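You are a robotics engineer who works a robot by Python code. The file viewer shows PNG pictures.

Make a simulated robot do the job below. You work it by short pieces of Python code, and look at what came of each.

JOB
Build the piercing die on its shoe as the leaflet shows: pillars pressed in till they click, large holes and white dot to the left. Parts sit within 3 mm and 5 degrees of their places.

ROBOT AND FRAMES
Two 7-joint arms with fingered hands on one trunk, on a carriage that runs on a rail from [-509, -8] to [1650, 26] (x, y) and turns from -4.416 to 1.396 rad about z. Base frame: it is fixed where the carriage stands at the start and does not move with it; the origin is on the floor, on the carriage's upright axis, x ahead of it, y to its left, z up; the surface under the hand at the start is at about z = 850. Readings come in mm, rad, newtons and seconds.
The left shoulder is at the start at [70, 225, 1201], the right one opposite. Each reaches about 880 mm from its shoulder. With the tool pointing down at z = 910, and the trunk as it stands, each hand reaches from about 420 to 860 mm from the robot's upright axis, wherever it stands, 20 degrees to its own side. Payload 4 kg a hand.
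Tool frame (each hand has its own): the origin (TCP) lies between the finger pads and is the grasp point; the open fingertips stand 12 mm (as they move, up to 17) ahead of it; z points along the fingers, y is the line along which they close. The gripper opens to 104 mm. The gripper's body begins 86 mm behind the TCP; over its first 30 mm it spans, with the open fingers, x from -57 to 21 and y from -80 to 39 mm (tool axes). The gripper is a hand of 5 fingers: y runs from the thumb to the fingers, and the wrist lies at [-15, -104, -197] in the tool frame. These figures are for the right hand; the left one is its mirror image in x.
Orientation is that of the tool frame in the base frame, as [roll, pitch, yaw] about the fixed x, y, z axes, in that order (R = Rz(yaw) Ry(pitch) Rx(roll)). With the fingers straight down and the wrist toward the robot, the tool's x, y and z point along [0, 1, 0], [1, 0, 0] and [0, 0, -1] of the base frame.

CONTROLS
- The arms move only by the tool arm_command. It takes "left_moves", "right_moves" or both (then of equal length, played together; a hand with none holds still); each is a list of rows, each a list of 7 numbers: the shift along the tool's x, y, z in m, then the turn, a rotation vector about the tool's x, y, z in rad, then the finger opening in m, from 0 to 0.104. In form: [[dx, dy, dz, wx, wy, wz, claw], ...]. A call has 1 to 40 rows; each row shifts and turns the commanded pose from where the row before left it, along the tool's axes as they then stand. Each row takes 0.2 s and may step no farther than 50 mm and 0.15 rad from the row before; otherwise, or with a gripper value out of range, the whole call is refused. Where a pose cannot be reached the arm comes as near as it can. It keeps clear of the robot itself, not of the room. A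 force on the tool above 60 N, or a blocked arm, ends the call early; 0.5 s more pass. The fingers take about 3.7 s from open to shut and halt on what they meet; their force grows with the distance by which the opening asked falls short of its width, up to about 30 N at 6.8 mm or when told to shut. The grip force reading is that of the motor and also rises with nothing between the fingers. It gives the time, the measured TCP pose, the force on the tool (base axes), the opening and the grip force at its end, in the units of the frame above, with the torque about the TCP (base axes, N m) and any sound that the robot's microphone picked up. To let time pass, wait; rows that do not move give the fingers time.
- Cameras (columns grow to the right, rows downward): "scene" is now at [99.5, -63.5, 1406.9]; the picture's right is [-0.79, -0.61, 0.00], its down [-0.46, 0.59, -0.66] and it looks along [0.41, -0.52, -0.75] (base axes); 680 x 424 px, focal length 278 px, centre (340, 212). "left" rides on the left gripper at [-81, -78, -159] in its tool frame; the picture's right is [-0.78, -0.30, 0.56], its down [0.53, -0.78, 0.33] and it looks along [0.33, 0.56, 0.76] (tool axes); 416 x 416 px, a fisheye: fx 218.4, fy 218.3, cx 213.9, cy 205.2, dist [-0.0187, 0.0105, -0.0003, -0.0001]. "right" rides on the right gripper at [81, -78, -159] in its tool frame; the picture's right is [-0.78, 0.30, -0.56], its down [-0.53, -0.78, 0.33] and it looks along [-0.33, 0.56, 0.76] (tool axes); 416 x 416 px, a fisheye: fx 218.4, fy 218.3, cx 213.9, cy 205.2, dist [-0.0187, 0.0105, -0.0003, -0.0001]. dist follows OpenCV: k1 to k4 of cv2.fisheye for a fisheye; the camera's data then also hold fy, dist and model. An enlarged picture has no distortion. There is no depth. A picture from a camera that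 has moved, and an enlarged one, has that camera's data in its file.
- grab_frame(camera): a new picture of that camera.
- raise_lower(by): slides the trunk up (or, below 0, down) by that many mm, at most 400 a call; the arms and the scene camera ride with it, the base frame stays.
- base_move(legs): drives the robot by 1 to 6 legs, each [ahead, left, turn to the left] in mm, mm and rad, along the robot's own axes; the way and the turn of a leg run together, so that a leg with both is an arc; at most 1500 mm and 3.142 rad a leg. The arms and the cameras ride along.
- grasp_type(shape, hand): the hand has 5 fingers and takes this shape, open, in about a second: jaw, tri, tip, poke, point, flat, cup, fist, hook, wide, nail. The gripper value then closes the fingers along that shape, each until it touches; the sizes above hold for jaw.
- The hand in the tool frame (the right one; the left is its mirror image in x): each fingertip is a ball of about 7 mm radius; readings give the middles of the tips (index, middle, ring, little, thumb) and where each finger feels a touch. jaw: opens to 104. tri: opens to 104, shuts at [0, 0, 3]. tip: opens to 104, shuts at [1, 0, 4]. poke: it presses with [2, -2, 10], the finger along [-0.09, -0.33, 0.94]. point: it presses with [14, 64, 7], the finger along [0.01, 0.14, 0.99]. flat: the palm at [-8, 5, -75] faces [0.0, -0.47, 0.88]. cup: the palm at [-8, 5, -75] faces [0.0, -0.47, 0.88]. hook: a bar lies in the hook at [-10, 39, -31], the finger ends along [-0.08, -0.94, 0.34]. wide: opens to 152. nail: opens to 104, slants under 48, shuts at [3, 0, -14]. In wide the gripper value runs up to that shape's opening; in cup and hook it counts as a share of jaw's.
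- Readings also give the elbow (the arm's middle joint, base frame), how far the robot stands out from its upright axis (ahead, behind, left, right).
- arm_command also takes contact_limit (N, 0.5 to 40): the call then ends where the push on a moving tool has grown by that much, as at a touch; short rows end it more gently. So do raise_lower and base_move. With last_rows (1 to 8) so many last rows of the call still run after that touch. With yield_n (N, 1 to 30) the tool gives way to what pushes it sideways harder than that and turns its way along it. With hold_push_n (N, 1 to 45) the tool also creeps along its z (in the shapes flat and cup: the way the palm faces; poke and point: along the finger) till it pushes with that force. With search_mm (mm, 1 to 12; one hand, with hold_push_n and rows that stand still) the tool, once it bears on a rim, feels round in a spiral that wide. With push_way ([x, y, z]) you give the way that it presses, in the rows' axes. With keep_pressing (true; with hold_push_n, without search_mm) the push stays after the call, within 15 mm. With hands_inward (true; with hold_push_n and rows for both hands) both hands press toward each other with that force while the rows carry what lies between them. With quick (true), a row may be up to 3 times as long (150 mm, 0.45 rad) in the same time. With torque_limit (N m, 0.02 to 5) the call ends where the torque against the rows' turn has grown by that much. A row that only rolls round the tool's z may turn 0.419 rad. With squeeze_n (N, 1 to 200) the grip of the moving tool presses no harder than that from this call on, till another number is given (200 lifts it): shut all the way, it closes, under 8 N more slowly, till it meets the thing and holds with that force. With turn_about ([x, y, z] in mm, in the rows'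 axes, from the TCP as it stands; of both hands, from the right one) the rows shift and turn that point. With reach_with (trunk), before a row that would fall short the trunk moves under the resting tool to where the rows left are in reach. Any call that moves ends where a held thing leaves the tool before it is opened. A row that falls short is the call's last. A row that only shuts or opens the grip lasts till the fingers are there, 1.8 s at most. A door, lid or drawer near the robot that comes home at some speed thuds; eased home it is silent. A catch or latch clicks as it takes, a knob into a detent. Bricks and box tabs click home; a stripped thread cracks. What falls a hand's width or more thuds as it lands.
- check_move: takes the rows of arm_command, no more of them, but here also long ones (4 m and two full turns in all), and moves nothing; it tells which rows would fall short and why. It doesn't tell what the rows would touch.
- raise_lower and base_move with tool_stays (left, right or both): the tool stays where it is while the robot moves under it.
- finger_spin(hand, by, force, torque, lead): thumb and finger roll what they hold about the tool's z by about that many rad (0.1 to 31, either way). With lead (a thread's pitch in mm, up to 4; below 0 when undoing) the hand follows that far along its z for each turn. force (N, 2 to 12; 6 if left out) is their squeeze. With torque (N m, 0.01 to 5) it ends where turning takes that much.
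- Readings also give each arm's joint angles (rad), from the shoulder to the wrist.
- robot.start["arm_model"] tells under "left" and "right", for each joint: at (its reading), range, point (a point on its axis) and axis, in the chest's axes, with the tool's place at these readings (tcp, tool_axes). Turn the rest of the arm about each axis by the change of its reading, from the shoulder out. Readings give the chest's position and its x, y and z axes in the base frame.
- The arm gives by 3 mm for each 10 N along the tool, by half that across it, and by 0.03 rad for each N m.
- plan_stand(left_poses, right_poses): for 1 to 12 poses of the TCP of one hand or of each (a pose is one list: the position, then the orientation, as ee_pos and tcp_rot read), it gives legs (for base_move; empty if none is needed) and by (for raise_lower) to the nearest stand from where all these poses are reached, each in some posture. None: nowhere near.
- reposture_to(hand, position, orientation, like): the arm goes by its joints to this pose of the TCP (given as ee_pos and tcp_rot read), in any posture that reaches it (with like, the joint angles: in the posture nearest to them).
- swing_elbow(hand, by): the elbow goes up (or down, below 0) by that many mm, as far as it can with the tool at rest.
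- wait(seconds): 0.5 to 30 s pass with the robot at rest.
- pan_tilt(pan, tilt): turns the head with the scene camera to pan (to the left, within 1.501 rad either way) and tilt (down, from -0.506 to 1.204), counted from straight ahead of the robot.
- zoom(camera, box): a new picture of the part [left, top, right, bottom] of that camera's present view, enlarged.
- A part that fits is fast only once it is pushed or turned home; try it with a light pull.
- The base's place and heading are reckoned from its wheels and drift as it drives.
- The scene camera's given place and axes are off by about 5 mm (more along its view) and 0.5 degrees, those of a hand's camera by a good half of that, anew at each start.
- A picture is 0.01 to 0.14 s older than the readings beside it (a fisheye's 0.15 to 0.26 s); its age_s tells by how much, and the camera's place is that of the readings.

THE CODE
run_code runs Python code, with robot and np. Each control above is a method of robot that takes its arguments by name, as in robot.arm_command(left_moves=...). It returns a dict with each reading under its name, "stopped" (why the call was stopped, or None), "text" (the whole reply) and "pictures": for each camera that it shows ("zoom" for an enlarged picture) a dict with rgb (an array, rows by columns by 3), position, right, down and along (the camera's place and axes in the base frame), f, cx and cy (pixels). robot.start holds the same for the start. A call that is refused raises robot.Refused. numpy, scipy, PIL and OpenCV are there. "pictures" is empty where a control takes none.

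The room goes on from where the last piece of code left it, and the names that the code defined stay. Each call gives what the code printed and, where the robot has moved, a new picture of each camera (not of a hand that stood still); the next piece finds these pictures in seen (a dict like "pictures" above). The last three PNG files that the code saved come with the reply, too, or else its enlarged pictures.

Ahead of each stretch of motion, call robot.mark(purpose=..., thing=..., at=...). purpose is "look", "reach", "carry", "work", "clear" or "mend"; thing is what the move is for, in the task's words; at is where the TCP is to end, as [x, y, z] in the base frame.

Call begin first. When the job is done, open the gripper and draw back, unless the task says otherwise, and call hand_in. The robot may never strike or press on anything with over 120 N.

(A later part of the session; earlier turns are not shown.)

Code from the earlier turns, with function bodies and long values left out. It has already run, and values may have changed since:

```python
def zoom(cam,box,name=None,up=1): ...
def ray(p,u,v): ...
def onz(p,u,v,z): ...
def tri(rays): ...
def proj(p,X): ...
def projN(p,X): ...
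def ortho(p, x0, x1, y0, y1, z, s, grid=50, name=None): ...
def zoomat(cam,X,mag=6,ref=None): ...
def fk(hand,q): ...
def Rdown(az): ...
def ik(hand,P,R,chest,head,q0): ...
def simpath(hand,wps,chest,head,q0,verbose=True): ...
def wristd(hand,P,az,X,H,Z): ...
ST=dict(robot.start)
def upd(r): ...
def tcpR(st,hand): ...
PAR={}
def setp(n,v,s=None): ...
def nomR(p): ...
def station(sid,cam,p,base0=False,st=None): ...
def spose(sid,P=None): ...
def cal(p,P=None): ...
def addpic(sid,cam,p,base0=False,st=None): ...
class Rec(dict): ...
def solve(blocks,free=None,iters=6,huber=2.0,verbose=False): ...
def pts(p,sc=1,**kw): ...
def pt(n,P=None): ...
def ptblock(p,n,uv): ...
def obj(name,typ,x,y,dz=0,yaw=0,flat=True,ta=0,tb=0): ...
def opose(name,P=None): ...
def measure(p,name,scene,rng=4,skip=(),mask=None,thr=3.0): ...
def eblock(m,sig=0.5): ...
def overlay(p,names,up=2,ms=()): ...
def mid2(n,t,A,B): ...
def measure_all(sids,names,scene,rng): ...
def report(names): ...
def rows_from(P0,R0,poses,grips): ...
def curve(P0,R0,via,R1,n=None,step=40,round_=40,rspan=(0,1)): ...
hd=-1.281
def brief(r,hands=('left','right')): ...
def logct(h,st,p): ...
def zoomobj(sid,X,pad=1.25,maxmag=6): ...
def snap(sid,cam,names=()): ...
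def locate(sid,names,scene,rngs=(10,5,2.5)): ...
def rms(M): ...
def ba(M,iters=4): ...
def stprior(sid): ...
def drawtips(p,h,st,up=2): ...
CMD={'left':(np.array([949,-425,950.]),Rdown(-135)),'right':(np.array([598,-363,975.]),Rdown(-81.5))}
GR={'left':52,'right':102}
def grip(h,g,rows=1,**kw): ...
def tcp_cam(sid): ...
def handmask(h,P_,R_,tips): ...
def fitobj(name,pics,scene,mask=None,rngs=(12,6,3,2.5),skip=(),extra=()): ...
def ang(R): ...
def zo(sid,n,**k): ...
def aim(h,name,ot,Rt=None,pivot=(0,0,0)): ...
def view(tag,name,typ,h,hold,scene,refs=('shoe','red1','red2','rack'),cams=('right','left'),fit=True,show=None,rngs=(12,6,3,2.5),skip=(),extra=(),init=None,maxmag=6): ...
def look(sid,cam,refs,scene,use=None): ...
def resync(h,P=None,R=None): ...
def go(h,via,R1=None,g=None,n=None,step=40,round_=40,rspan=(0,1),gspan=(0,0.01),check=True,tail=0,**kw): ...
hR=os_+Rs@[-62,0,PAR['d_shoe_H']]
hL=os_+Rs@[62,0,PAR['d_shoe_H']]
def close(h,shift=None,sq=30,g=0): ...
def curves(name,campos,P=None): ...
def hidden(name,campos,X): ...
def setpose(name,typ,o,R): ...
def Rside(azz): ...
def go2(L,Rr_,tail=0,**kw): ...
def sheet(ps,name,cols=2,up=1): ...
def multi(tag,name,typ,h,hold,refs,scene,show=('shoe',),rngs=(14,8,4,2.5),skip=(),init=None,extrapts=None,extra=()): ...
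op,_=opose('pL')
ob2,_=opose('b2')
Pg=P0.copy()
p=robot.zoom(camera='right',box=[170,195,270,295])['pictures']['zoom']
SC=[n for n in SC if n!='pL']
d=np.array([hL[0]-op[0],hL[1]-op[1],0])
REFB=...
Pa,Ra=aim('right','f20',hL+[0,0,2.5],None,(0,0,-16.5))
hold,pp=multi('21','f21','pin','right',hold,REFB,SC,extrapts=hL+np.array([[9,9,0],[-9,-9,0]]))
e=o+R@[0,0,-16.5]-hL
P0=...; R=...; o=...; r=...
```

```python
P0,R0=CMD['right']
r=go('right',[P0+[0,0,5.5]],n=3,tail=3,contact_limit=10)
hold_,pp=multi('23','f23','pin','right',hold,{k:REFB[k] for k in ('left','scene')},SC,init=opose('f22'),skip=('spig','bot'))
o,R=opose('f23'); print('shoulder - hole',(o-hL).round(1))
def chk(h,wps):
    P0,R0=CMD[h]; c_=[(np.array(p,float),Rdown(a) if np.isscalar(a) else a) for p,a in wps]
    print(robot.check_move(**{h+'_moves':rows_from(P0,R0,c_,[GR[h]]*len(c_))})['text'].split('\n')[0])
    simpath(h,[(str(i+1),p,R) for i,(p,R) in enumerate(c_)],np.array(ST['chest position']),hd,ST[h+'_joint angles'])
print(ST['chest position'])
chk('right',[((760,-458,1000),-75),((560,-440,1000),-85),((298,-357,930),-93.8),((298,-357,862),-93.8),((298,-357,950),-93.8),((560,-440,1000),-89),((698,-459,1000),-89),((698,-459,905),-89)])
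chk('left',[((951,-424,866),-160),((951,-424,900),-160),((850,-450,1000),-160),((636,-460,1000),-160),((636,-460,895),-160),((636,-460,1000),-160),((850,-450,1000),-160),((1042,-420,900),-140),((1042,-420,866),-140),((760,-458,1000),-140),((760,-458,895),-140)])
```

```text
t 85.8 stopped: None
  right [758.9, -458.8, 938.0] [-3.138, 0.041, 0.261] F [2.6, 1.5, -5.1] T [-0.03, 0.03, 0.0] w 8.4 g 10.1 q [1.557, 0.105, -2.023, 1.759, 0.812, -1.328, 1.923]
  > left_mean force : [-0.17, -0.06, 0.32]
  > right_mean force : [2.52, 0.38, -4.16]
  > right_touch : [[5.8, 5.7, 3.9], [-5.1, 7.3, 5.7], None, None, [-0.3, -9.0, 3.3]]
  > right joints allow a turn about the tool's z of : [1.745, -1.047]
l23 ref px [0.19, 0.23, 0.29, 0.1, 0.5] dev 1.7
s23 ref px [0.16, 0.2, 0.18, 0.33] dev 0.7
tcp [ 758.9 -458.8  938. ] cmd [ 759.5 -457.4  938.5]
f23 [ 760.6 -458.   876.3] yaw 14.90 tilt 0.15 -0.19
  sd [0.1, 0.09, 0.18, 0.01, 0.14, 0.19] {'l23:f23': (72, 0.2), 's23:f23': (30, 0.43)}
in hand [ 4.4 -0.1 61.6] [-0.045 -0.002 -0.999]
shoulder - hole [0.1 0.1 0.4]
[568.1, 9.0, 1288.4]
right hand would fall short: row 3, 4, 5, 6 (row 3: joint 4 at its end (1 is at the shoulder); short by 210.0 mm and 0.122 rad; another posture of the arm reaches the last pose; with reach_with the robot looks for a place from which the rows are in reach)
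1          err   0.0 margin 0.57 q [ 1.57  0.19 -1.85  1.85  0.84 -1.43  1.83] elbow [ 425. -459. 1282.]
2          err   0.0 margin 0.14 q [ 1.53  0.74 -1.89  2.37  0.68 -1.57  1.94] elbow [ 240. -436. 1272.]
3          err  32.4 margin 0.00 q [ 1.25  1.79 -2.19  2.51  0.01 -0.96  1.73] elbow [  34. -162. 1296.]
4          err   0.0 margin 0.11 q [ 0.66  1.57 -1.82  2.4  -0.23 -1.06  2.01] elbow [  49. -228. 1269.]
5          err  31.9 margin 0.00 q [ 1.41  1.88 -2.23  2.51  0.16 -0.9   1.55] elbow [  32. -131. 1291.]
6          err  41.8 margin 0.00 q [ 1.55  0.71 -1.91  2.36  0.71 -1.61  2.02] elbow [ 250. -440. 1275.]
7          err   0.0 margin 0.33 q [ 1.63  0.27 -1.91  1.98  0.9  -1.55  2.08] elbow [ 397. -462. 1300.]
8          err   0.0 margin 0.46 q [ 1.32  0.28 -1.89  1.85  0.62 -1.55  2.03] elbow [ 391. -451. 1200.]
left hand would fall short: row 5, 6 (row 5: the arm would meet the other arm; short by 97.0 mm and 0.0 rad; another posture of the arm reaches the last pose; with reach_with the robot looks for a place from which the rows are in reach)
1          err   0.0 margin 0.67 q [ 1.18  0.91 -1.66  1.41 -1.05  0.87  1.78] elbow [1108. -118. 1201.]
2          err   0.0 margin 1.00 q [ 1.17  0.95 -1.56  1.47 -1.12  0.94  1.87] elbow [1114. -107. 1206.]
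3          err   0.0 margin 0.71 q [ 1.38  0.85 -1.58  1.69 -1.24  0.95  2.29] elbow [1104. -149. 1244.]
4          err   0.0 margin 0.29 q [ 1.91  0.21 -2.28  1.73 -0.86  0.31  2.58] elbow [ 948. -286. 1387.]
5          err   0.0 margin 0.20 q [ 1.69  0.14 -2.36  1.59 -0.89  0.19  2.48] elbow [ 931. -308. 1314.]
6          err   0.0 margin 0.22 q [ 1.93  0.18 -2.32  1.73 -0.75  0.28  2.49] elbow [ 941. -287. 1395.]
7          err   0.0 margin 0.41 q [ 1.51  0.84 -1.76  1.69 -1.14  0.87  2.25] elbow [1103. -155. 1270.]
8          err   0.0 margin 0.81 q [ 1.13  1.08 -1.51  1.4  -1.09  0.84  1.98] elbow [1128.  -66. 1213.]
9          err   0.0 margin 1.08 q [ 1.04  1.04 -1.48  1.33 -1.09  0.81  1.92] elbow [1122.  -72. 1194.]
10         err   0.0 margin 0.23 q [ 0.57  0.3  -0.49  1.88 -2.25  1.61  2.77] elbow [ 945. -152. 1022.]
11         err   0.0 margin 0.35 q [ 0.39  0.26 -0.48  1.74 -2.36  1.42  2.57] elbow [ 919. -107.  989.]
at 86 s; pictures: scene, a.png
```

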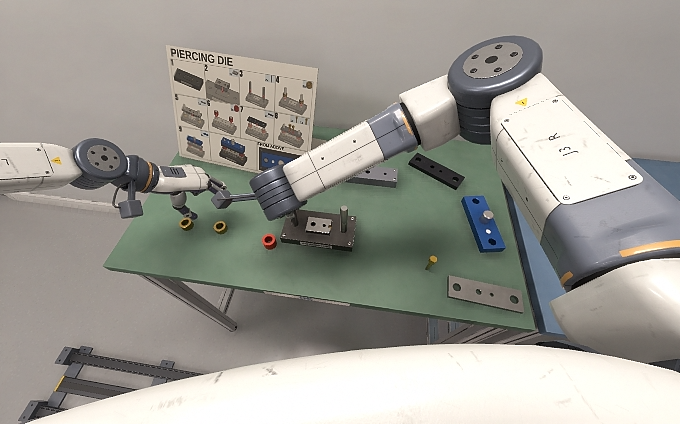

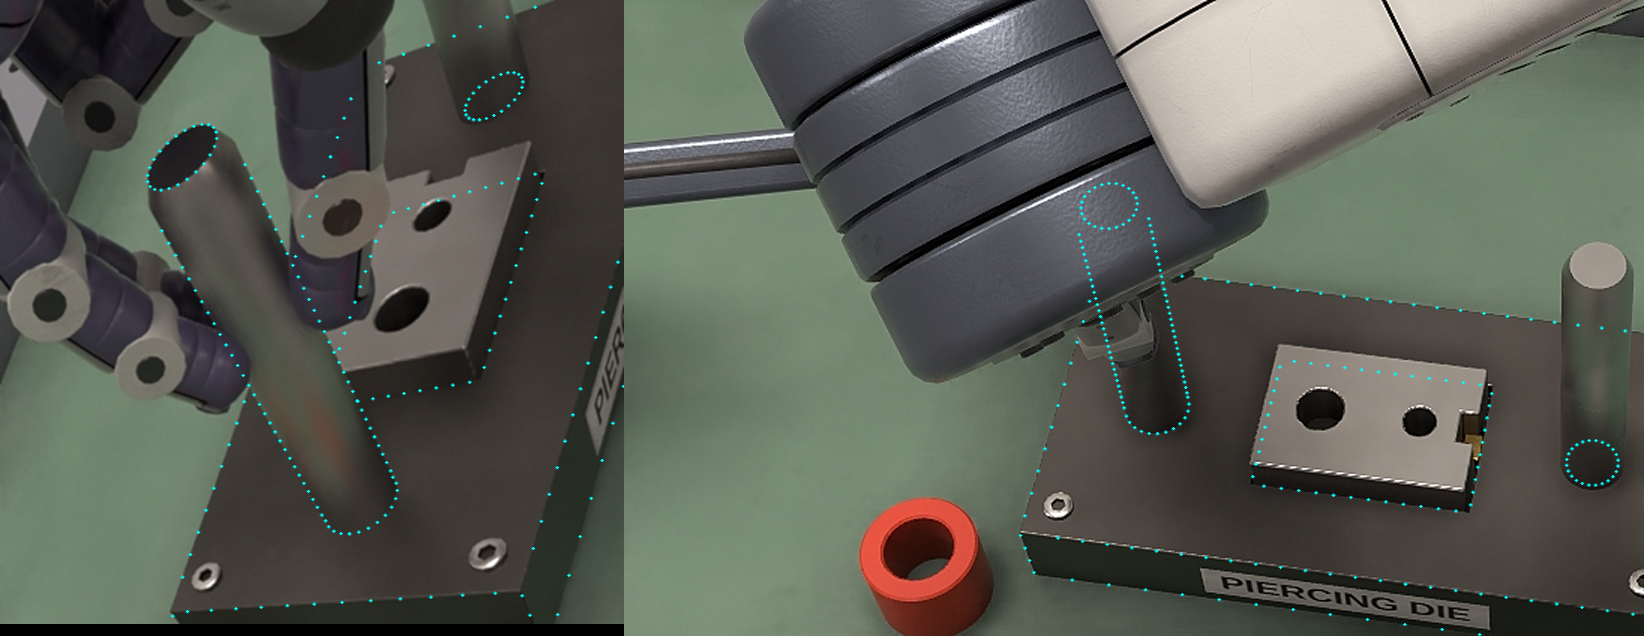

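```python
setpose('PL','pin',hL+[0,0,0.3],np.eye(3)); setpose('PR','pin',hR+[0,0,0.3],np.eye(3)); SC=SC+['PL']
robot.mark(purpose='clear',thing='pillar',at=[760,-458,1018])
grip('right',34)
r=upd(robot.raise_lower(by=80,tool_stays='left')); brief(r); print(r['chest position'])
CMD['right']=(CMD['right'][0]+[0,0,80],CMD['right'][1])
chk('right',[((560,-440,1005),-85),((298,-357,920),-93.8),((298,-357,862),-93.8),((298,-357,940),-93.8),((560,-440,1000),-89),((698,-459,1000),-89),((698,-459,905),-89)])
chk('left',[((951,-424,866),-155),((951,-424,900),-155),((900,-450,1000),-155)])
```

```text
t 87.4 stopped: None
  right [758.2, -459.2, 938.3] [-3.14, 0.041, 0.259] F [-0.8, -0.2, 1.0] T [0.02, 0.01, 0.01] w 34.6 g 0.1 q [1.559, 0.108, -2.021, 1.761, 0.813, -1.33, 1.922]
  > left_mean force : [-0.07, -0.01, 0.09]
  > right_mean force : [0.77, 0.13, -1.27]
  > right joints allow a turn about the tool's z of : [1.745, -1.047]
  tips [[8.9, 23.7, 3.8], [-8.3, 23.4, 3.8], [1.2, -24.8, 3.4]]
t 89.2 stopped: None
  left [951.9, -422.8, 946.7] [3.139, 0.003, -0.788] F [0.8, 0.1, -0.1] T [0.03, 0.01, 0.01] w 46.9 g 0.0 q [1.616, 0.888, -2.353, 1.606, -0.731, 0.307, 2.03]
  right [757.7, -457.2, 1018.3] [-3.14, 0.041, 0.261] F [0.1, 0.5, -0.2] T [0.0, 0.02, 0.02] w 34.5 g 0.1 q [1.578, 0.103, -2.03, 1.768, 0.827, -1.325, 1.93]
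[567.5, 9.5, 1365.0]
every row is in reach
1          err   0.0 margin 0.24 q [ 1.22  0.75 -1.81  2.27  0.43 -1.56  1.87] elbow [ 234. -419. 1271.]
2          err   0.0 margin 0.09 q [ 0.32  1.52 -1.51  2.35 -0.25 -1.06  2.03] elbow [  51. -231. 1330.]
3          err   0.0 margin 0.34 q [ 0.17  1.38 -1.41  2.18 -0.33 -1.03  2.07] elbow [  61. -233. 1283.]
4          err   0.0 margin 0.11 q [ 0.18  1.57 -1.34  2.41 -0.22 -1.06  2.01] elbow [  48. -227. 1347.]
5          err   0.0 margin 0.06 q [ 1.04  0.74 -1.63  2.25  0.38 -1.66  1.81] elbow [ 231. -402. 1231.]
6          err   0.0 margin 0.38 q [ 1.34  0.29 -1.85  1.88  0.65 -1.58  2.01] elbow [ 388. -452. 1284.]
7          err   0.0 margin 0.46 q [ 1.03  0.29 -1.77  1.69  0.37 -1.51  1.9 ] elbow [ 379. -415. 1192.]
every row is in reach
1          err   0.0 margin 0.71 q [ 1.02  0.82 -1.64  1.25 -1.02  0.75  1.7 ] elbow [1089. -126. 1236.]
2          err   0.0 margin 1.01 q [ 1.03  0.88 -1.56  1.34 -1.12  0.81  1.81] elbow [1099. -113. 1246.]
3          err   0.0 margin 0.85 q [ 1.19  0.88 -1.52  1.55 -1.27  0.89  2.16] elbow [1104. -128. 1280.]
at 89 s; pictures: scene, right
```

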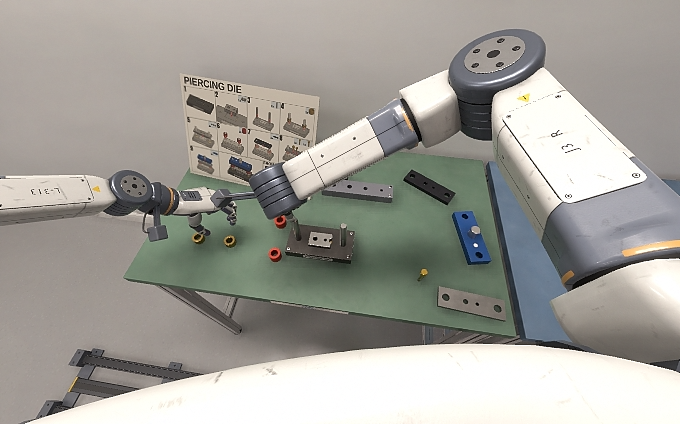

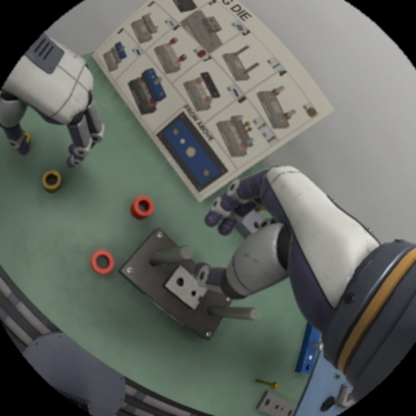

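```python
def sync(sid,h,refs,scene):
    ps=snap(sid,h,refs); Mx=locate(sid,refs,scene); P_,R_=tcp_cam(sid); print(sid,'ref px',[v[1] for v in rms(Mx).values()],'dev',np.abs(stprior(sid)(PAR)).max().round(1),'tcp',P_.round(1),ang(R_),'cmd',CMD[h][0].round(1)); return P_,R_,ps
P_,R_,_=sync('l24','left',['shoe','red1','red2','b1','b2'],SC); CMD['left']=(P_,CMD['left'][1])
Rg=Rdown(-155); G=np.array([ob2[0],ob2[1],866.3])-Rg@[0,0.5,0]
robot.mark(purpose='reach',thing='brass spacer',at=[float(v) for v in G])
go2(dict(via=[G],R1=Rg,g=46,step=20,rspan=(0,0.8),delay=3),dict(via=[(600,-447,1012),(440,-435,985)],R1=Rdown(-73),g=64),tail=2)
P_,R_,ps=sync('l25','left',['shoe','red1','red2','b2'],SC)
print('ring in tool',(R_.T@(ob2-P_)).round(1)); sheet([drawtips(ps[3],'left',ST,2)],'a.png')
```

```text
l24 ref px [0.17, 0.26, 0.33, 0.33, 0.48] dev 1.8 tcp [ 950.8 -423.   945.4] az -135.12 tilt 0.08 0.28 cmd [ 951.2 -424.3  945. ]
t 91.9 stopped: None
  left [952.6, -423.4, 866.4] [3.138, -0.003, -1.135] F [0.5, -0.4, -0.4] T [0.05, 0.02, 0.01] w 46.7 g 0.0 q [1.257, 0.785, -2.047, 1.253, -0.639, 0.62, 1.511]
  right [438.8, -434.9, 984.0] [3.139, -0.007, 0.296] F [-0.3, 1.0, 0.3] T [-0.01, 0.02, 0.01] w 62.2 g 0.1 q [1.361, 1.225, -2.121, 2.375, 0.213, -1.072, 1.649]
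  > left_mean force : [0.24, -0.13, 0.0]
  > right_mean force : [0.01, 0.27, 0.06]
  > left joints allow a turn about the tool's z of : [4.712, -0.698]
  > right joints allow a turn about the tool's z of : [1.571, -0.873]
l25 ref px [0.19, 0.4, 0.43, 0.72] dev 1.6 tcp [ 951.8 -423.   866.1] az -155.01 tilt -0.26 0.17 cmd [ 951.6 -424.1  866.3]
ring in tool [ 0.9  1.1 14.9]
at 92 s; pictures: scene, right, left, a.png
```

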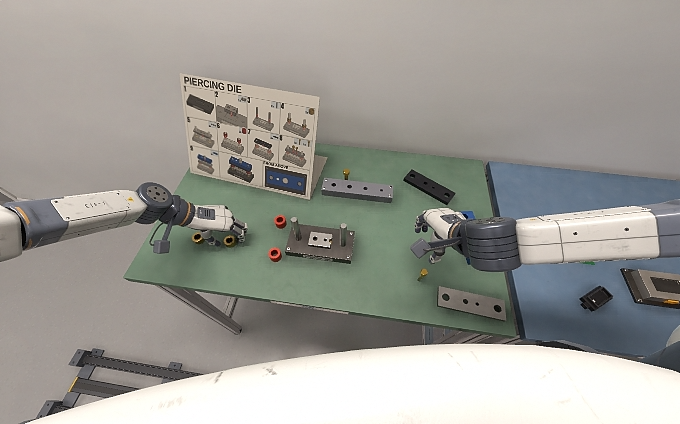

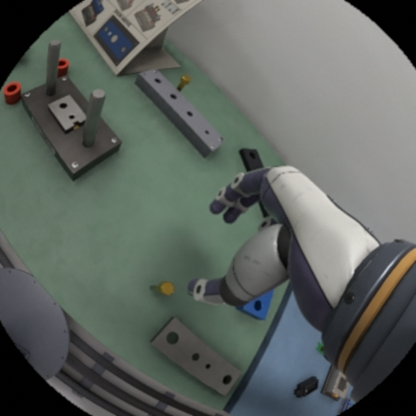

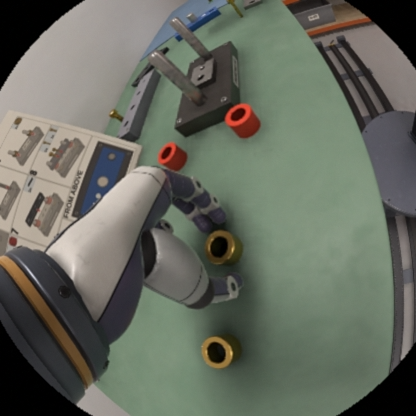

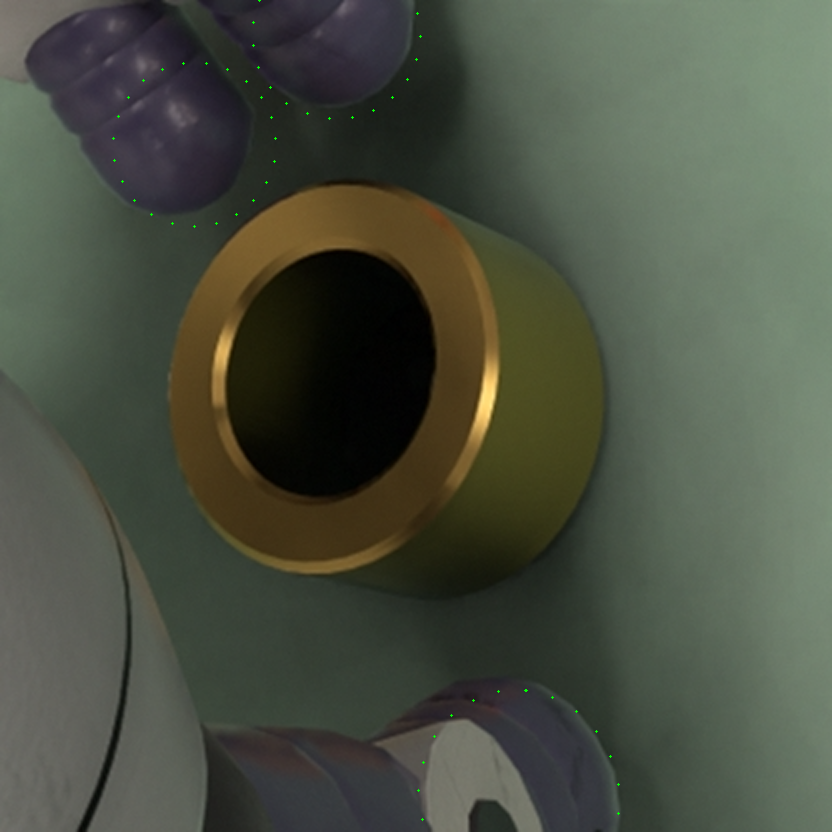

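```python
ZP=hR[2]+0.3+96; tR=np.array([hR[0],hR[1],ZP]); tL=np.array([hL[0],hL[1],ZP])
r=close('left',None,9); SC=[n for n in SC if n!='b2']
assert sum(t is not None for t in r['left_touch'])==3
P0,R0=CMD['left']; E=tR+[0,0,6+15]-R0@[0.3,0.5,0]
robot.mark(purpose='carry',thing='brass spacer',at=[float(tR[0]),float(tR[1]),897])
r=go('left',[P0+[0,0,40],(850,-447,1008),(E[0]+15,E[1],1008),E],step=32,round_=[20,40,15],tail=3)
REFC={'left':['rack','black','puS','shoe'],'right':['rack','black','strip','shoe'],'scene':['rack','black','strip','shoe']}
hold=(np.array([0.3,0.5,15]),np.diag([1.,-1,-1]))
hold,pp=multi('26','f26','brass','left',hold,REFC,SC,show=['PR'],extrapts=tR+np.array([[9,9,-10],[-9,-9,-10]]),rngs=(20,12,6,3,2.5))
o,R=opose('f26'); print('ring - pillar top',(o-tR).round(1))
```

```text
t 93.7 stopped: None
  left [951.3, -422.7, 866.2] [3.138, -0.003, -1.135] F [1.1, 0.3, -0.2] T [0.02, -0.01, -0.01] w 24.5 g 7.0 q [1.255, 0.785, -2.047, 1.251, -0.639, 0.62, 1.511]
  > left_mean force : [-0.19, -0.06, 0.16]
  > left_touch : [[-5.6, 14.1, 3.7], [5.4, 14.6, 3.4], None, None, [0.1, -12.0, 3.3]]
  > right_mean force : [0.11, -0.1, -0.04]
  > left joints allow a turn about the tool's z of : [4.712, -0.698]
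  tips [[-8.9, 17.6, 3.7], [8.6, 18.9, 3.9], [0.6, -19.6, 3.4]]
t 97.6 stopped: None
  left [636.9, -459.6, 996.0] [3.138, -0.003, -1.135] F [-0.4, 0.5, -0.6] T [0.01, 0.01, 0.0] w 22.8 g 8.7 q [1.819, 0.084, -2.459, 1.676, -0.703, 0.072, 2.477]
  > left_mean force : [0.17, 0.07, -0.82]
  > left_touch : [[-5.5, 13.8, 3.5], [6.0, 13.7, 3.4], None, None, [-0.2, -14.1, 2.6]]
  > right_mean force : [-0.1, -0.39, 0.03]
  > left joints allow a turn about the tool's z of : [6.283, 0.0]
l26 ref px [0.19, 0.11, 0.8, 0.21] dev 2.4
r26 ref px [0.19, 0.21, 0.16, 0.14] dev 0.8
s26 ref px [0.19, 0.13, 0.14, 0.16] dev 0.7
tcp [ 636.3 -458.4  995.2] cmd [ 636.9 -459.5  993.1]
f26 [ 636.3 -460.4  980.7] yaw -64.99 tilt -2.93 -1.00
  sd [0.07, 0.07, 0.07, 0.01, 0.21, 0.25] {'l26:f26': (67, 0.36), 'r26:f26': (67, 0.55), 's26:f26': (68, 0.55)}
in hand [ 1.8  0.8 14.5] [-0.052 -0.003 -0.999]
ring - pillar top [-0.3 -0.4  8.6]
at 98 s; pictures: scene, left, a.png
```

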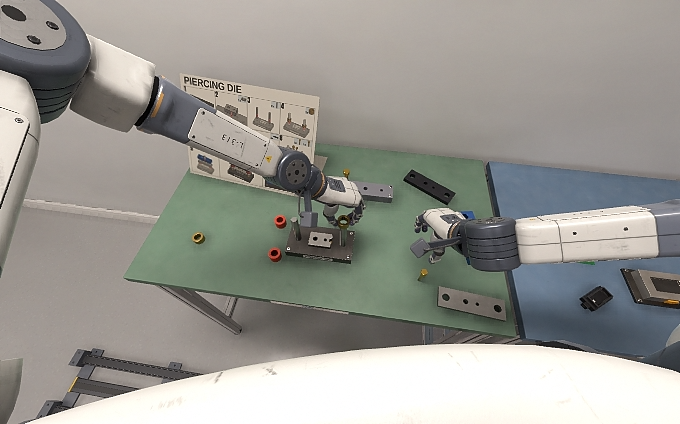

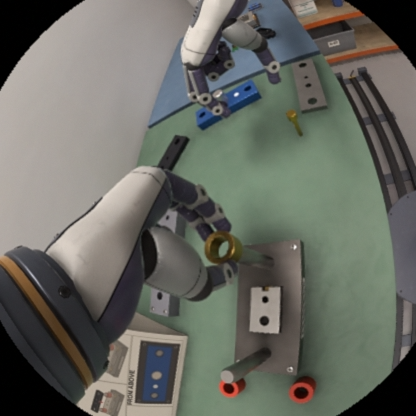

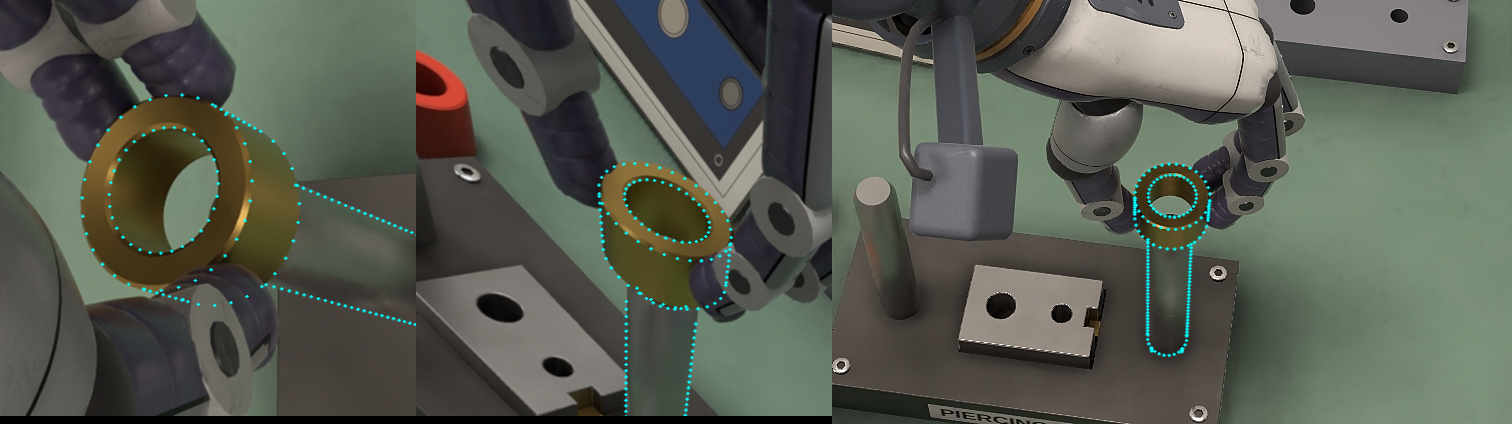

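```python
P0,R0=CMD['left']; e=o+R@[0,0,6]-tR; dz=(o-tR)[2]+86
r=go('left',[P0+[-e[0],-e[1],-6],P0+[-e[0],-e[1],-dz]],n=14,round_=2,contact_limit=6,tail=1)
hold_,pp=multi('27','f27','brass','left',hold,{k:REFC[k] for k in ('right','scene')},SC,show=['PR'],extrapts=tR+np.array([[9,9,10],[-9,-9,10]]),rngs=(12,6,3,2.5))
o,R=opose('f27'); print('ring - shoe',(o-hR).round(1))
```

```text
t 101.9 stopped: None
  left [636.0, -459.0, 899.0] [3.138, -0.003, -1.136] F [-0.3, 0.8, 0.0] T [0.0, -0.03, -0.01] w 22.1 g 9.0 q [1.559, 0.061, -2.466, 1.48, -0.73, 0.038, 2.358]
  > left_touch : [[-5.7, 14.4, 3.9], [7.4, 14.0, 3.6], None, None, [1.0, -12.8, 2.6]]
  > left joints allow a turn about the tool's z of : [1.92, 0.0]
r27 ref px [0.14, 0.19, 0.15, 0.18] dev 0.9
s27 ref px [0.11, 0.11, 0.13, 0.21] dev 0.7
tcp [ 636. -459.  899.] cmd [ 637.3 -459.3  898.6]
f27 [ 636.5 -460.2  885.5] yaw -65.09 tilt 1.38 1.15
  sd [0.26, 0.21, 0.33, 0.01, 0.65, 0.79] {'r27:f27': (54, 0.57), 's27:f27': (51, 0.58)}
in hand [ 1.3 -0.  13.5] [ 0.033 -0.004 -0.999]
ring - shoe [-0.  -0.3  9.7]
at 102 s; pictures: scene, left, a.png
```

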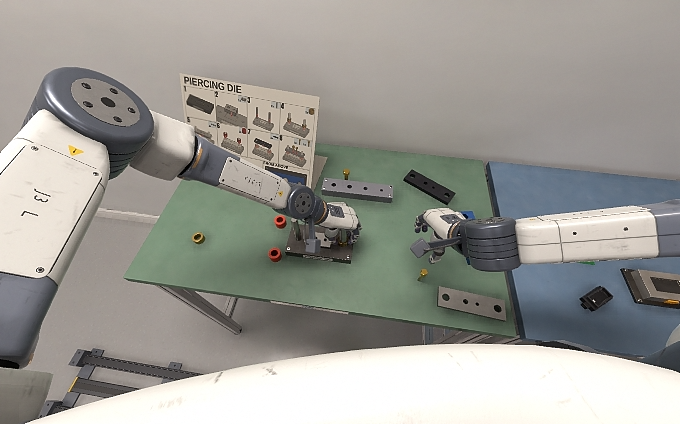

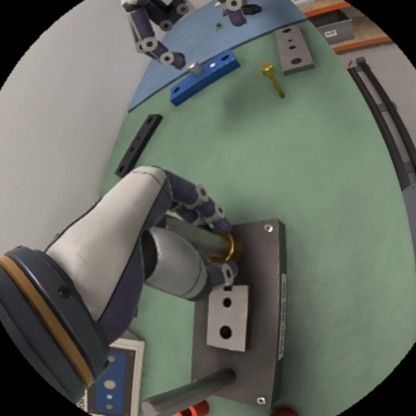

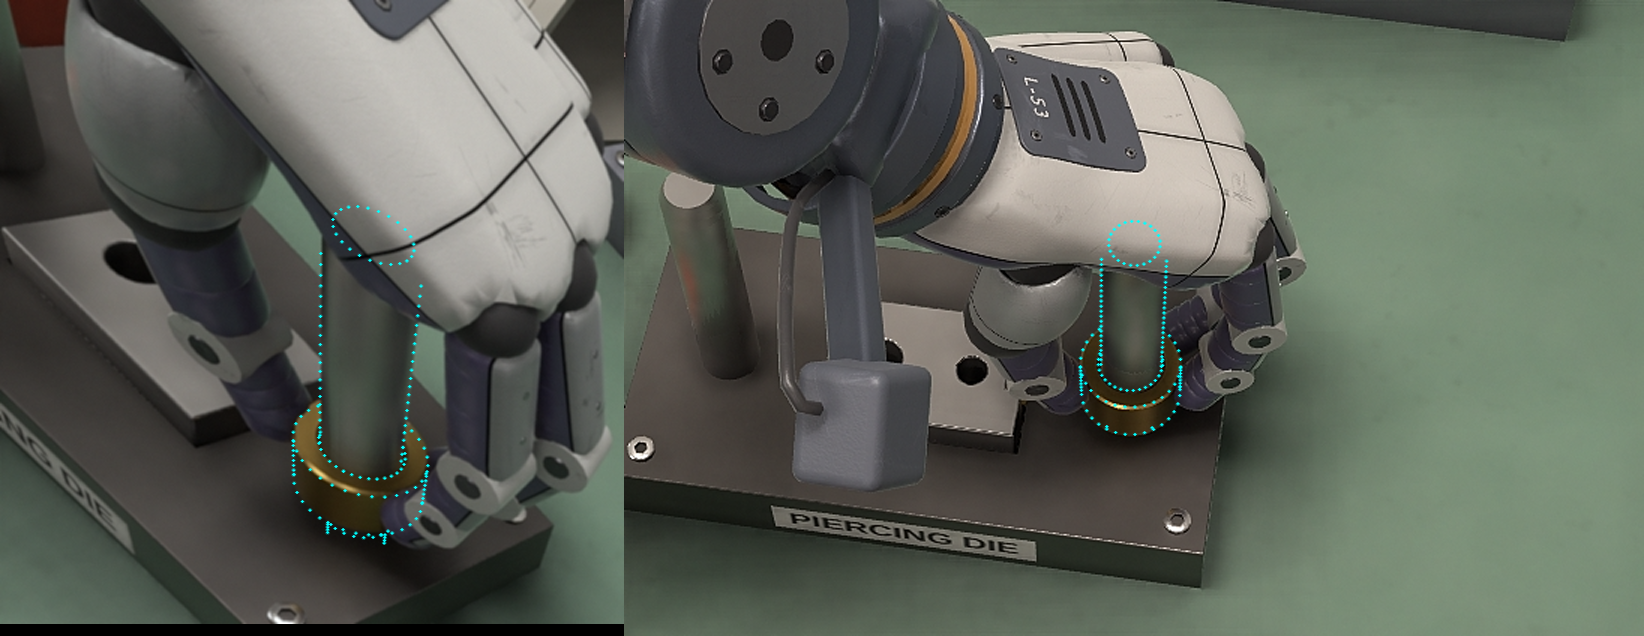

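```python
robot.mark(purpose='clear',thing='brass spacer',at=[637,-459,1000])
grip('left',39)
ob1,_=opose('b1'); P0,R0=CMD['left']; G=np.array([ob1[0],ob1[1],865.5])-R0@[0.3,0.5,0]
robot.mark(purpose='reach',thing='brass spacer',at=[float(v) for v in G])
r=go('left',[(P0[0],P0[1],1008),(830,-443,1005),(G[0],G[1],925),G],g=46,gspan=(0.1,0.3),round_=[18,40,30],step=38,tail=3)
P_,R_,ps=sync('l28','left',['shoe','red1','red2','b1','PL'],SC)
print('ring in tool',(R_.T@(ob1-P_)).round(1))
setpose('BR','brass',hR,np.eye(3)); look('s28','scene',['shoe','rack','strip'],SC); look('r28','right',['shoe','rack','strip'],SC); pp=[zo('s28','BR'),zo('r28','BR')]; fitobj('BR',pp,SC,rngs=(6,3,2.5)); SC=SC+['BR']
sheet([drawtips(ps[3],'left',ST,1)]+[overlay(p,['BR','PR'],1) for p in pp],'a.png',3)
```

```text
t 103.5 stopped: None
  left [636.0, -459.0, 899.0] [3.138, -0.003, -1.136] F [0.0, 0.2, 0.2] T [0.01, 0.0, 0.04] w 37.9 g 0.0 q [1.559, 0.061, -2.468, 1.48, -0.73, 0.038, 2.358]
  > left_mean force : [-0.19, -0.01, -0.15]
  > right_mean force : [-0.02, 0.32, 0.09]
  > left joints allow a turn about the tool's z of : [1.92, 0.0]
  tips [[-8.4, 26.8, 4.5], [9.2, 26.3, 3.8], [0.8, -26.8, 3.3]]
t 108.0 stopped: None
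  left [1042.0, -420.2, 864.2] [3.138, -0.003, -1.136] F [-0.5, -0.4, 0.0] T [0.04, -0.01, -0.02] w 44.7 g 0.1 q [1.175, 0.801, -1.943, 0.956, -0.552, 0.869, 1.293]
  > left_mean force : [0.01, -0.12, -0.27]
  > right_mean force : [0.16, -0.13, 0.16]
  > left joints allow a turn about the tool's z of : [0.873, -4.189]
l28 ref px [0.23, 0.31, 0.37, 0.69, 0.17] dev 1.3 tcp [1043.1 -419.7  864. ] az -155.03 tilt -0.21 0.21 cmd [1043.3 -419.8  865.5]
ring in tool [ 0.4  0.2 12.8]
s28 {'s28:shoe': (125, 0.2), 's28:rack': (144, 0.09), 's28:strip': (202, 0.13)} [ 0.6  0.3 -0.1 -0.2  0.   0.8]
r28 {'r28:shoe': (121, 0.11), 'r28:rack': (156, 0.18), 'r28:strip': (205, 0.16)} [ 0.6 -0.4  0.9  0.2  0.4  0.9]
tcp by camera [ 439.7 -434.6  984.2] az -73.06 tilt 0.05 -0.23 | cmd [ 440. -435.  985.] az -73.00 tilt 0.00 -0.00
BR [ 636.8 -459.9  876. ] yaw 0.00 tilt -0.06 0.02
  sd [0.14, 0.16, 0.25, 0.01, 0.48, 0.45] {'s28:BR': (79, 0.44), 'r28:BR': (76, 0.42)}
at 108 s; pictures: scene, left, a.png
```

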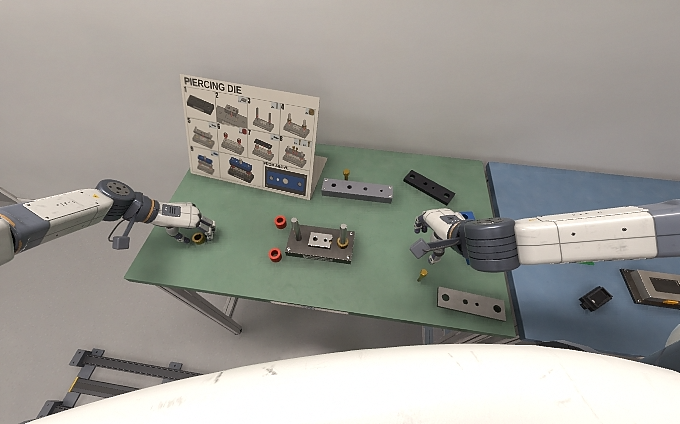

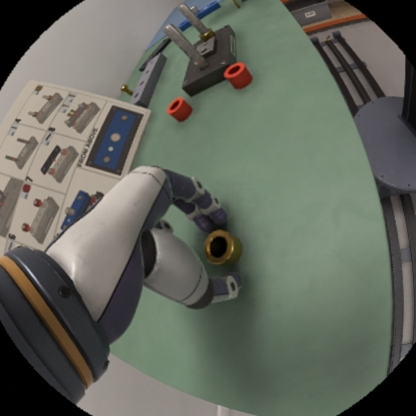

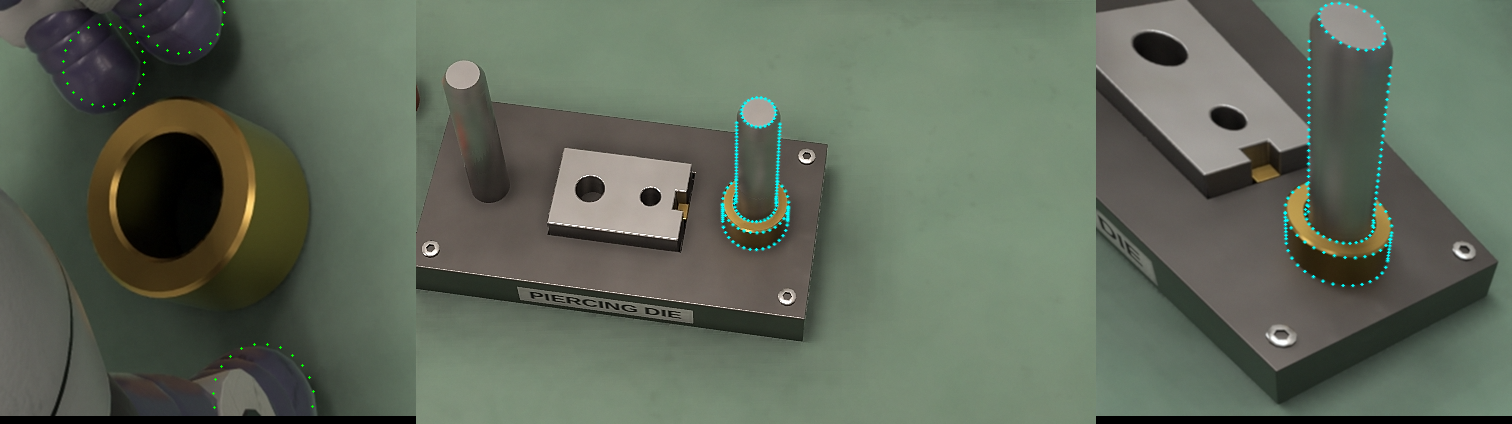

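```python
r=close('left',(0,0,-2),9); SC=[n for n in SC if n!='b1']
assert sum(t is not None for t in r['left_touch'])==3
P0,R0=CMD['left']; R1=Rdown(-145); E=tL+[0,0,5+14.5]-R1@[0.6,0.5,0]
robot.mark(purpose='carry',thing='brass spacer',at=[float(tL[0]),float(tL[1]),899])
r=go('left',[P0+[0,0,40],(E[0]+40,E[1],1006),(E[0],E[1],1006),E],R1,step=32,round_=[20,20,8],tail=3)
hold=(np.array([0.8,0.5,14.5]),np.diag([1.,-1,-1]))
REFC={'left':['rack','black','red1','shoe'],'right':['rack','black','strip','shoe'],'scene':['rack','black','strip','shoe']}
hold,pp=multi('29','f29','brass','left',hold,REFC,SC,show=['PL'],extrapts=tL+np.array([[9,9,-10],[-9,-9,-10]]),rngs=(20,12,6,3,2.5))
o,R=opose('f29'); print('ring - pillar top',(o-tL).round(1))
```

```text
t 109.9 stopped: None
  left [1044.1, -420.4, 866.4] [3.138, -0.003, -1.135] F [-0.3, -0.1, 0.2] T [0.02, 0.0, -0.02] w 24.9 g 8.8 q [1.18, 0.806, -1.944, 0.963, -0.553, 0.869, 1.299]
  > left_touch : [[-7.3, 12.1, 4.8], [6.3, 12.6, 3.1], None, None, [0.6, -15.7, 2.4]]
  > left joints allow a turn about the tool's z of : [0.873, -4.189]
  tips [[-9.1, 17.7, 3.7], [9.0, 18.3, 3.0], [-0.4, -21.8, 2.9]]
t 113.6 stopped: None
  left [762.4, -457.3, 992.7] [-3.141, 0.001, -0.959] F [0.9, 0.5, -0.5] T [0.04, 0.03, 0.03] w 24.9 g 8.8 q [1.831, 0.389, -2.519, 1.749, -0.745, 0.086, 2.414]
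  > left_mean force : [-0.14, 0.02, -0.59]
  > left_touch : [[-7.2, 12.5, 4.4], [7.4, 12.5, 3.1], None, None, [1.3, -16.7, 3.4]]
  > right_mean force : [0.39, 0.48, -0.24]
  > left joints allow a turn about the tool's z of : [6.109, 0.0]
l29 ref px [0.12, 0.08, 0.26, 0.17] dev 7.6
r29 ref px [0.17, 0.2, 0.16, 0.13] dev 1.1
s29 ref px [0.11, 0.11, 0.13, 0.15] dev 0.7
tcp [ 762.  -456.8  993.1] cmd [ 760.6 -457.3  991.6]
f29 [ 763.5 -457.5  978.5] yaw -55.37 tilt -0.04 0.48
  sd [0.07, 0.09, 0.07, 0.01, 0.24, 0.25] {'l29:f29': (71, 0.46), 'r29:f29': (70, 0.64), 's29:f29': (72, 0.37)}
in hand [ 1.4 -0.9 14.6] [ 0.002 -0.008 -1.   ]
ring - pillar top [2.9 0.6 6.3]
at 114 s; pictures: scene, left, a.png
```

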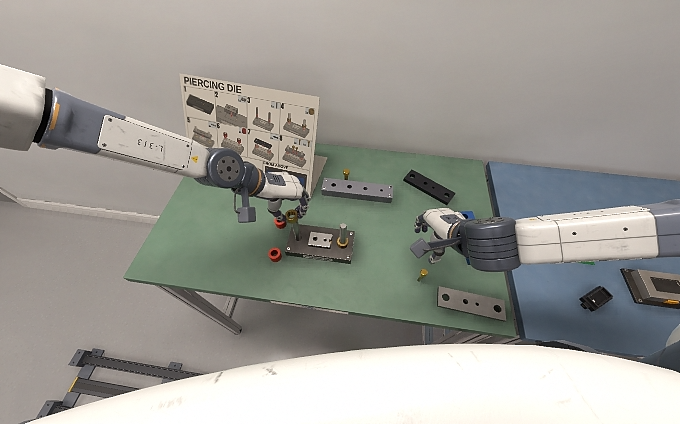

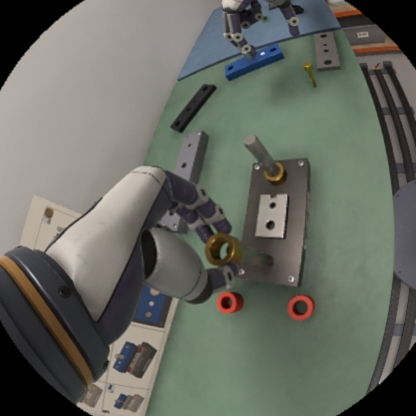

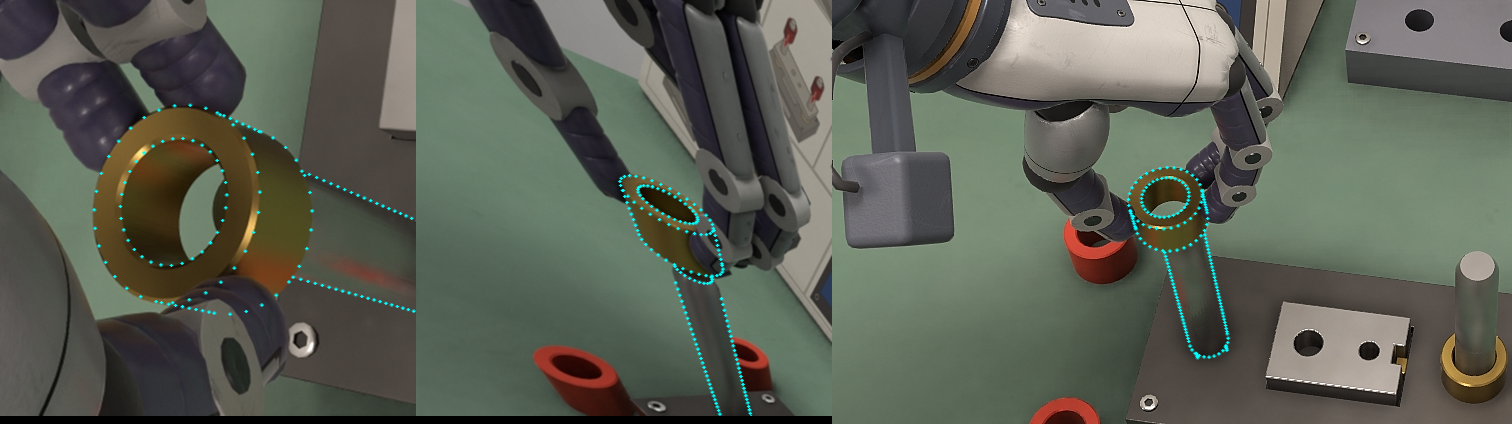

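```python
P0,R0=CMD['left']; e=o+R@[0,0,6]-tL; dz=(o-tL)[2]+86
r=go('left',[P0+[-e[0],-e[1],-2],P0+[-e[0],-e[1],-dz]],n=14,round_=1,contact_limit=6,tail=1)
hold_,pp=multi('30','f30','brass','left',hold,{k:REFC[k] for k in ('right','scene')},SC,show=['PL'],extrapts=tL+np.array([[9,9,10],[-9,-9,10]]),rngs=(12,6,3,2.5))
o,R=opose('f30'); print('ring - shoe',(o-hL).round(1))
report(['red1','red2','strip'])
```

```text
t 118.0 stopped: None
  left [757.3, -456.9, 899.9] [-3.139, 0.001, -0.958] F [0.4, 0.0, -0.5] T [0.02, 0.0, 0.0] w 24.8 g 8.8 q [1.567, 0.354, -2.47, 1.56, -0.761, 0.038, 2.307]
  > left_touch : [[-7.2, 11.6, 4.1], [7.0, 12.5, 3.3], None, None, [2.0, -15.6, 2.8]]
  > left joints allow a turn about the tool's z of : [6.283, 0.0]
r30 ref px [0.17, 0.15, 0.15, 0.13] dev 1.0
s30 ref px [0.1, 0.12, 0.13, 0.16] dev 1.0
tcp [ 757.3 -456.9  899.9] cmd [ 757.7 -458.   899.3]
f30 [ 760.4 -458.1  885.5] yaw -54.89 tilt -0.46 -1.08
  sd [0.35, 0.26, 0.33, 0.01, 0.75, 1.07] {'r30:f30': (51, 0.23), 's30:f30': (50, 0.3)}
in hand [ 2.8 -1.8 14.4] [-0.018  0.008 -1.   ]
ring - shoe [-0.2 -0.   9.7]
red1 [ 813.7 -403.7  851.2] yaw 0.00 tilt -0.00 0.00
red2 [ 828.4 -508.1  851.2] yaw -0.00 tilt -0.00 -0.00
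strip [ 298.8 -357.4  851.2] yaw -3.79 tilt 0.00 -0.00
at 118 s; pictures: scene, left, a.png
```

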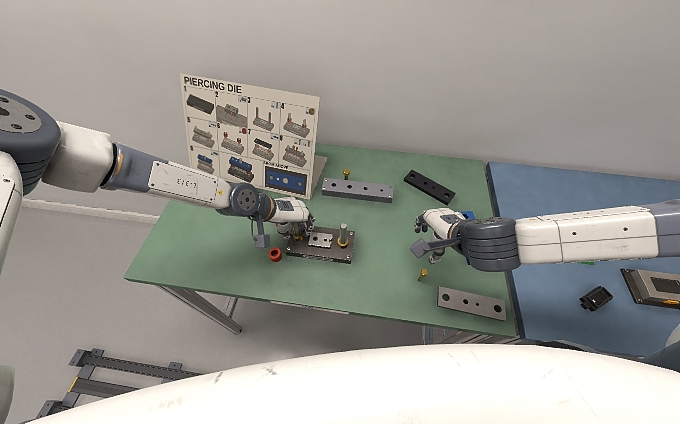

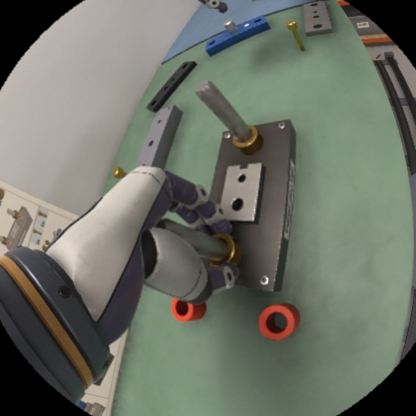

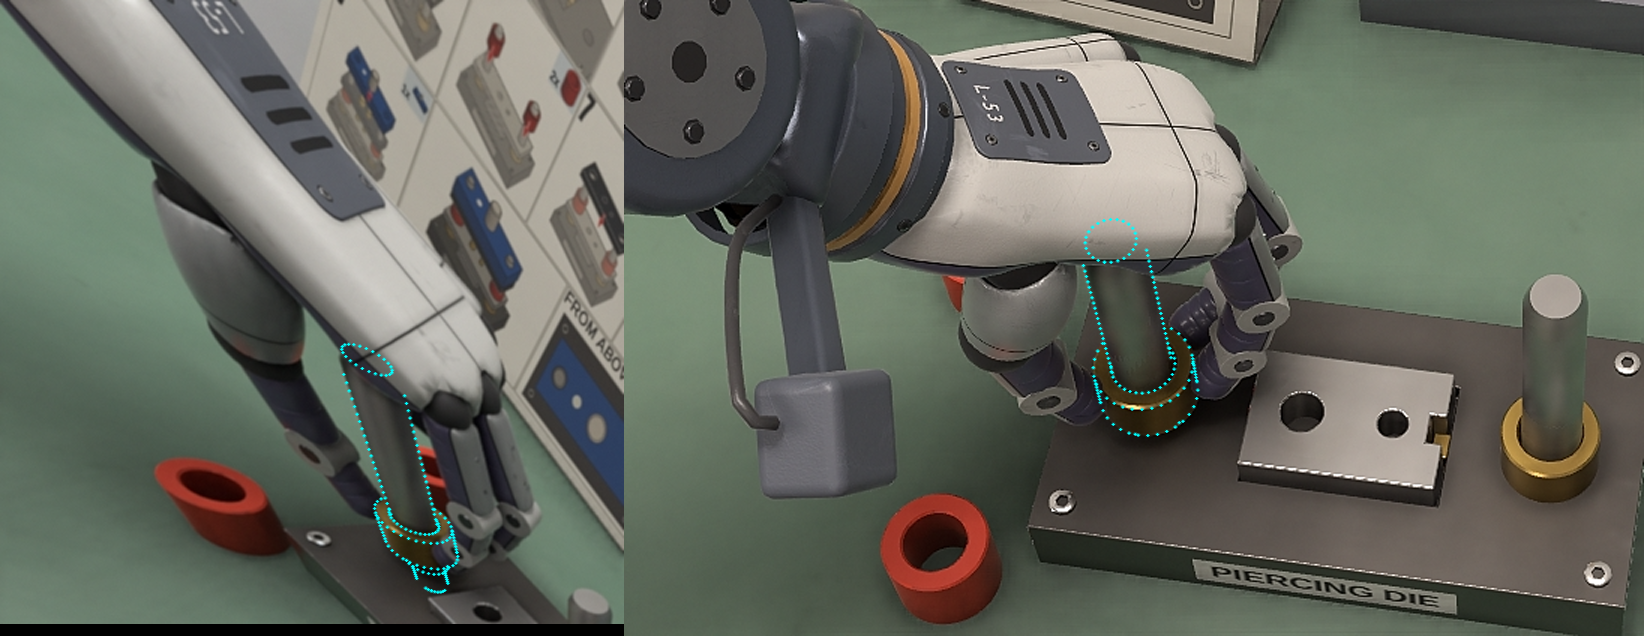

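```python
robot.mark(purpose='clear',thing='brass spacer',at=[758,-458,1000])
grip('left',39)
P0,R0=CMD['left']; ost,Rst=opose('strip'); Rg=Rdown(-90+PAR['o_strip_yaw']); G=np.array([ost[0],ost[1],866.])+Rg@[0,0.5,0]
robot.mark(purpose='reach',thing='stripper plate',at=[float(G[0]),float(G[1]),863])
go2(dict(via=[(P0[0]+2,P0[1],1003),(800,-461,1000),(915,-470,965)],R1=Rdown(-135),g=48,round_=[15,20],step=32,rspan=(0.4,1),gspan=(0.2,0.4)),
    dict(via=[(G[0],G[1],925),G],R1=Rg,g=64,round_=35,step=28,rspan=(0,0.8)),tail=3)
P_,R_,ps=sync('r31','right',['puS','blue','black','rack','strip'],SC)
print('plate in tool',(R_.T@(ost-P_)).round(1),(R_.T@Rst[:,0]).round(3),ST['right_fingertips'])
setpose('BL','brass',hL,np.eye(3)); look('s31','scene',['shoe','rack','red1'],SC); look('l31','left',['shoe','rack','red1'],SC); pp=[zo('s31','BL'),zo('l31','BL')]; fitobj('BL',pp,SC,rngs=(6,3,2.5)); SC=SC+['BL']
sheet([overlay(ps[4],['strip'],1)]+[overlay(p,['BL','PL'],1) for p in pp],'a.png',3)
```

```text
t 119.4 stopped: None
  left [757.2, -457.0, 900.2] [-3.141, 0.001, -0.958] F [0.0, 0.0, 0.4] T [0.01, 0.02, 0.0] w 40.0 g 0.0 q [1.569, 0.354, -2.47, 1.56, -0.761, 0.038, 2.307]
  > left_mean force : [0.19, -0.06, -0.29]
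  > right_mean force : [-0.12, 0.11, 0.07]
  > left joints allow a turn about the tool's z of : [6.283, 0.0]
  tips [[-9.2, 26.1, 3.6], [7.7, 26.4, 2.2], [0.1, -28.7, 3.0]]
t 122.3 stopped: None
  left [914.0, -469.4, 965.0] [3.139, 0.001, -0.79] F [-0.2, -0.3, 1.0] T [0.0, -0.02, -0.03] w 47.9 g 0.2 q [1.644, 0.745, -2.34, 1.548, -0.761, 0.309, 2.176]
  right [296.8, -358.7, 866.2] [3.142, -0.003, -0.063] F [-0.2, -0.7, -0.7] T [-0.02, -0.01, -0.03] w 62.2 g 0.1 q [0.852, 1.363, -2.152, 2.183, -0.347, -1.068, 2.218]
  > left_mean force : [0.15, -0.03, 0.13]
  > right_mean force : [-0.4, -0.19, 0.1]
  > left joints allow a turn about the tool's z of : [5.76, -0.175]
  > right joints allow a turn about the tool's z of : [1.745, -1.047]
r31 ref px [0.56, 0.4, 0.16, 0.18, 0.11] dev 1.3 tcp [ 297.4 -357.4  865.6] az -93.47 tilt -0.03 -0.15 cmd [ 298.7 -357.9  866. ]
plate in tool [ 1.3 -0.  14.4] [1.    0.006 0.003] [[9.2, 38.9, 4.3], [-9.1, 39.0, 4.9], [-24.9, -6.7, -55.8], [-35.4, -8.1, -61.9], [-0.3, -39.4, 2.8]]
s31 {'s31:shoe': (125, 0.17), 's31:rack': (144, 0.11), 's31:red1': (97, 0.15)} [ 0.4  0.1  0.2  0.1 -0.3  0.5]
l31 {'l31:shoe': (111, 0.19), 'l31:rack': (156, 0.08), 'l31:red1': (93, 0.21)} [-0.   2.1 -0.5  0.5  0.2  0.6]
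tcp by camera [ 914.3 -468.6  965. ] az -135.29 tilt 0.01 0.16 | cmd [ 915. -470.  965.] az -135.00 tilt -0.00 0.00
BL [ 760.6 -458.   875.8] yaw -0.00 tilt 0.02 -0.23
  sd [0.12, 0.11, 0.14, 0.01, 0.38, 0.39] {'s31:BL': (78, 0.22), 'l31:BL': (77, 0.49)}
at 122 s; pictures: scene, right, left, a.png
```

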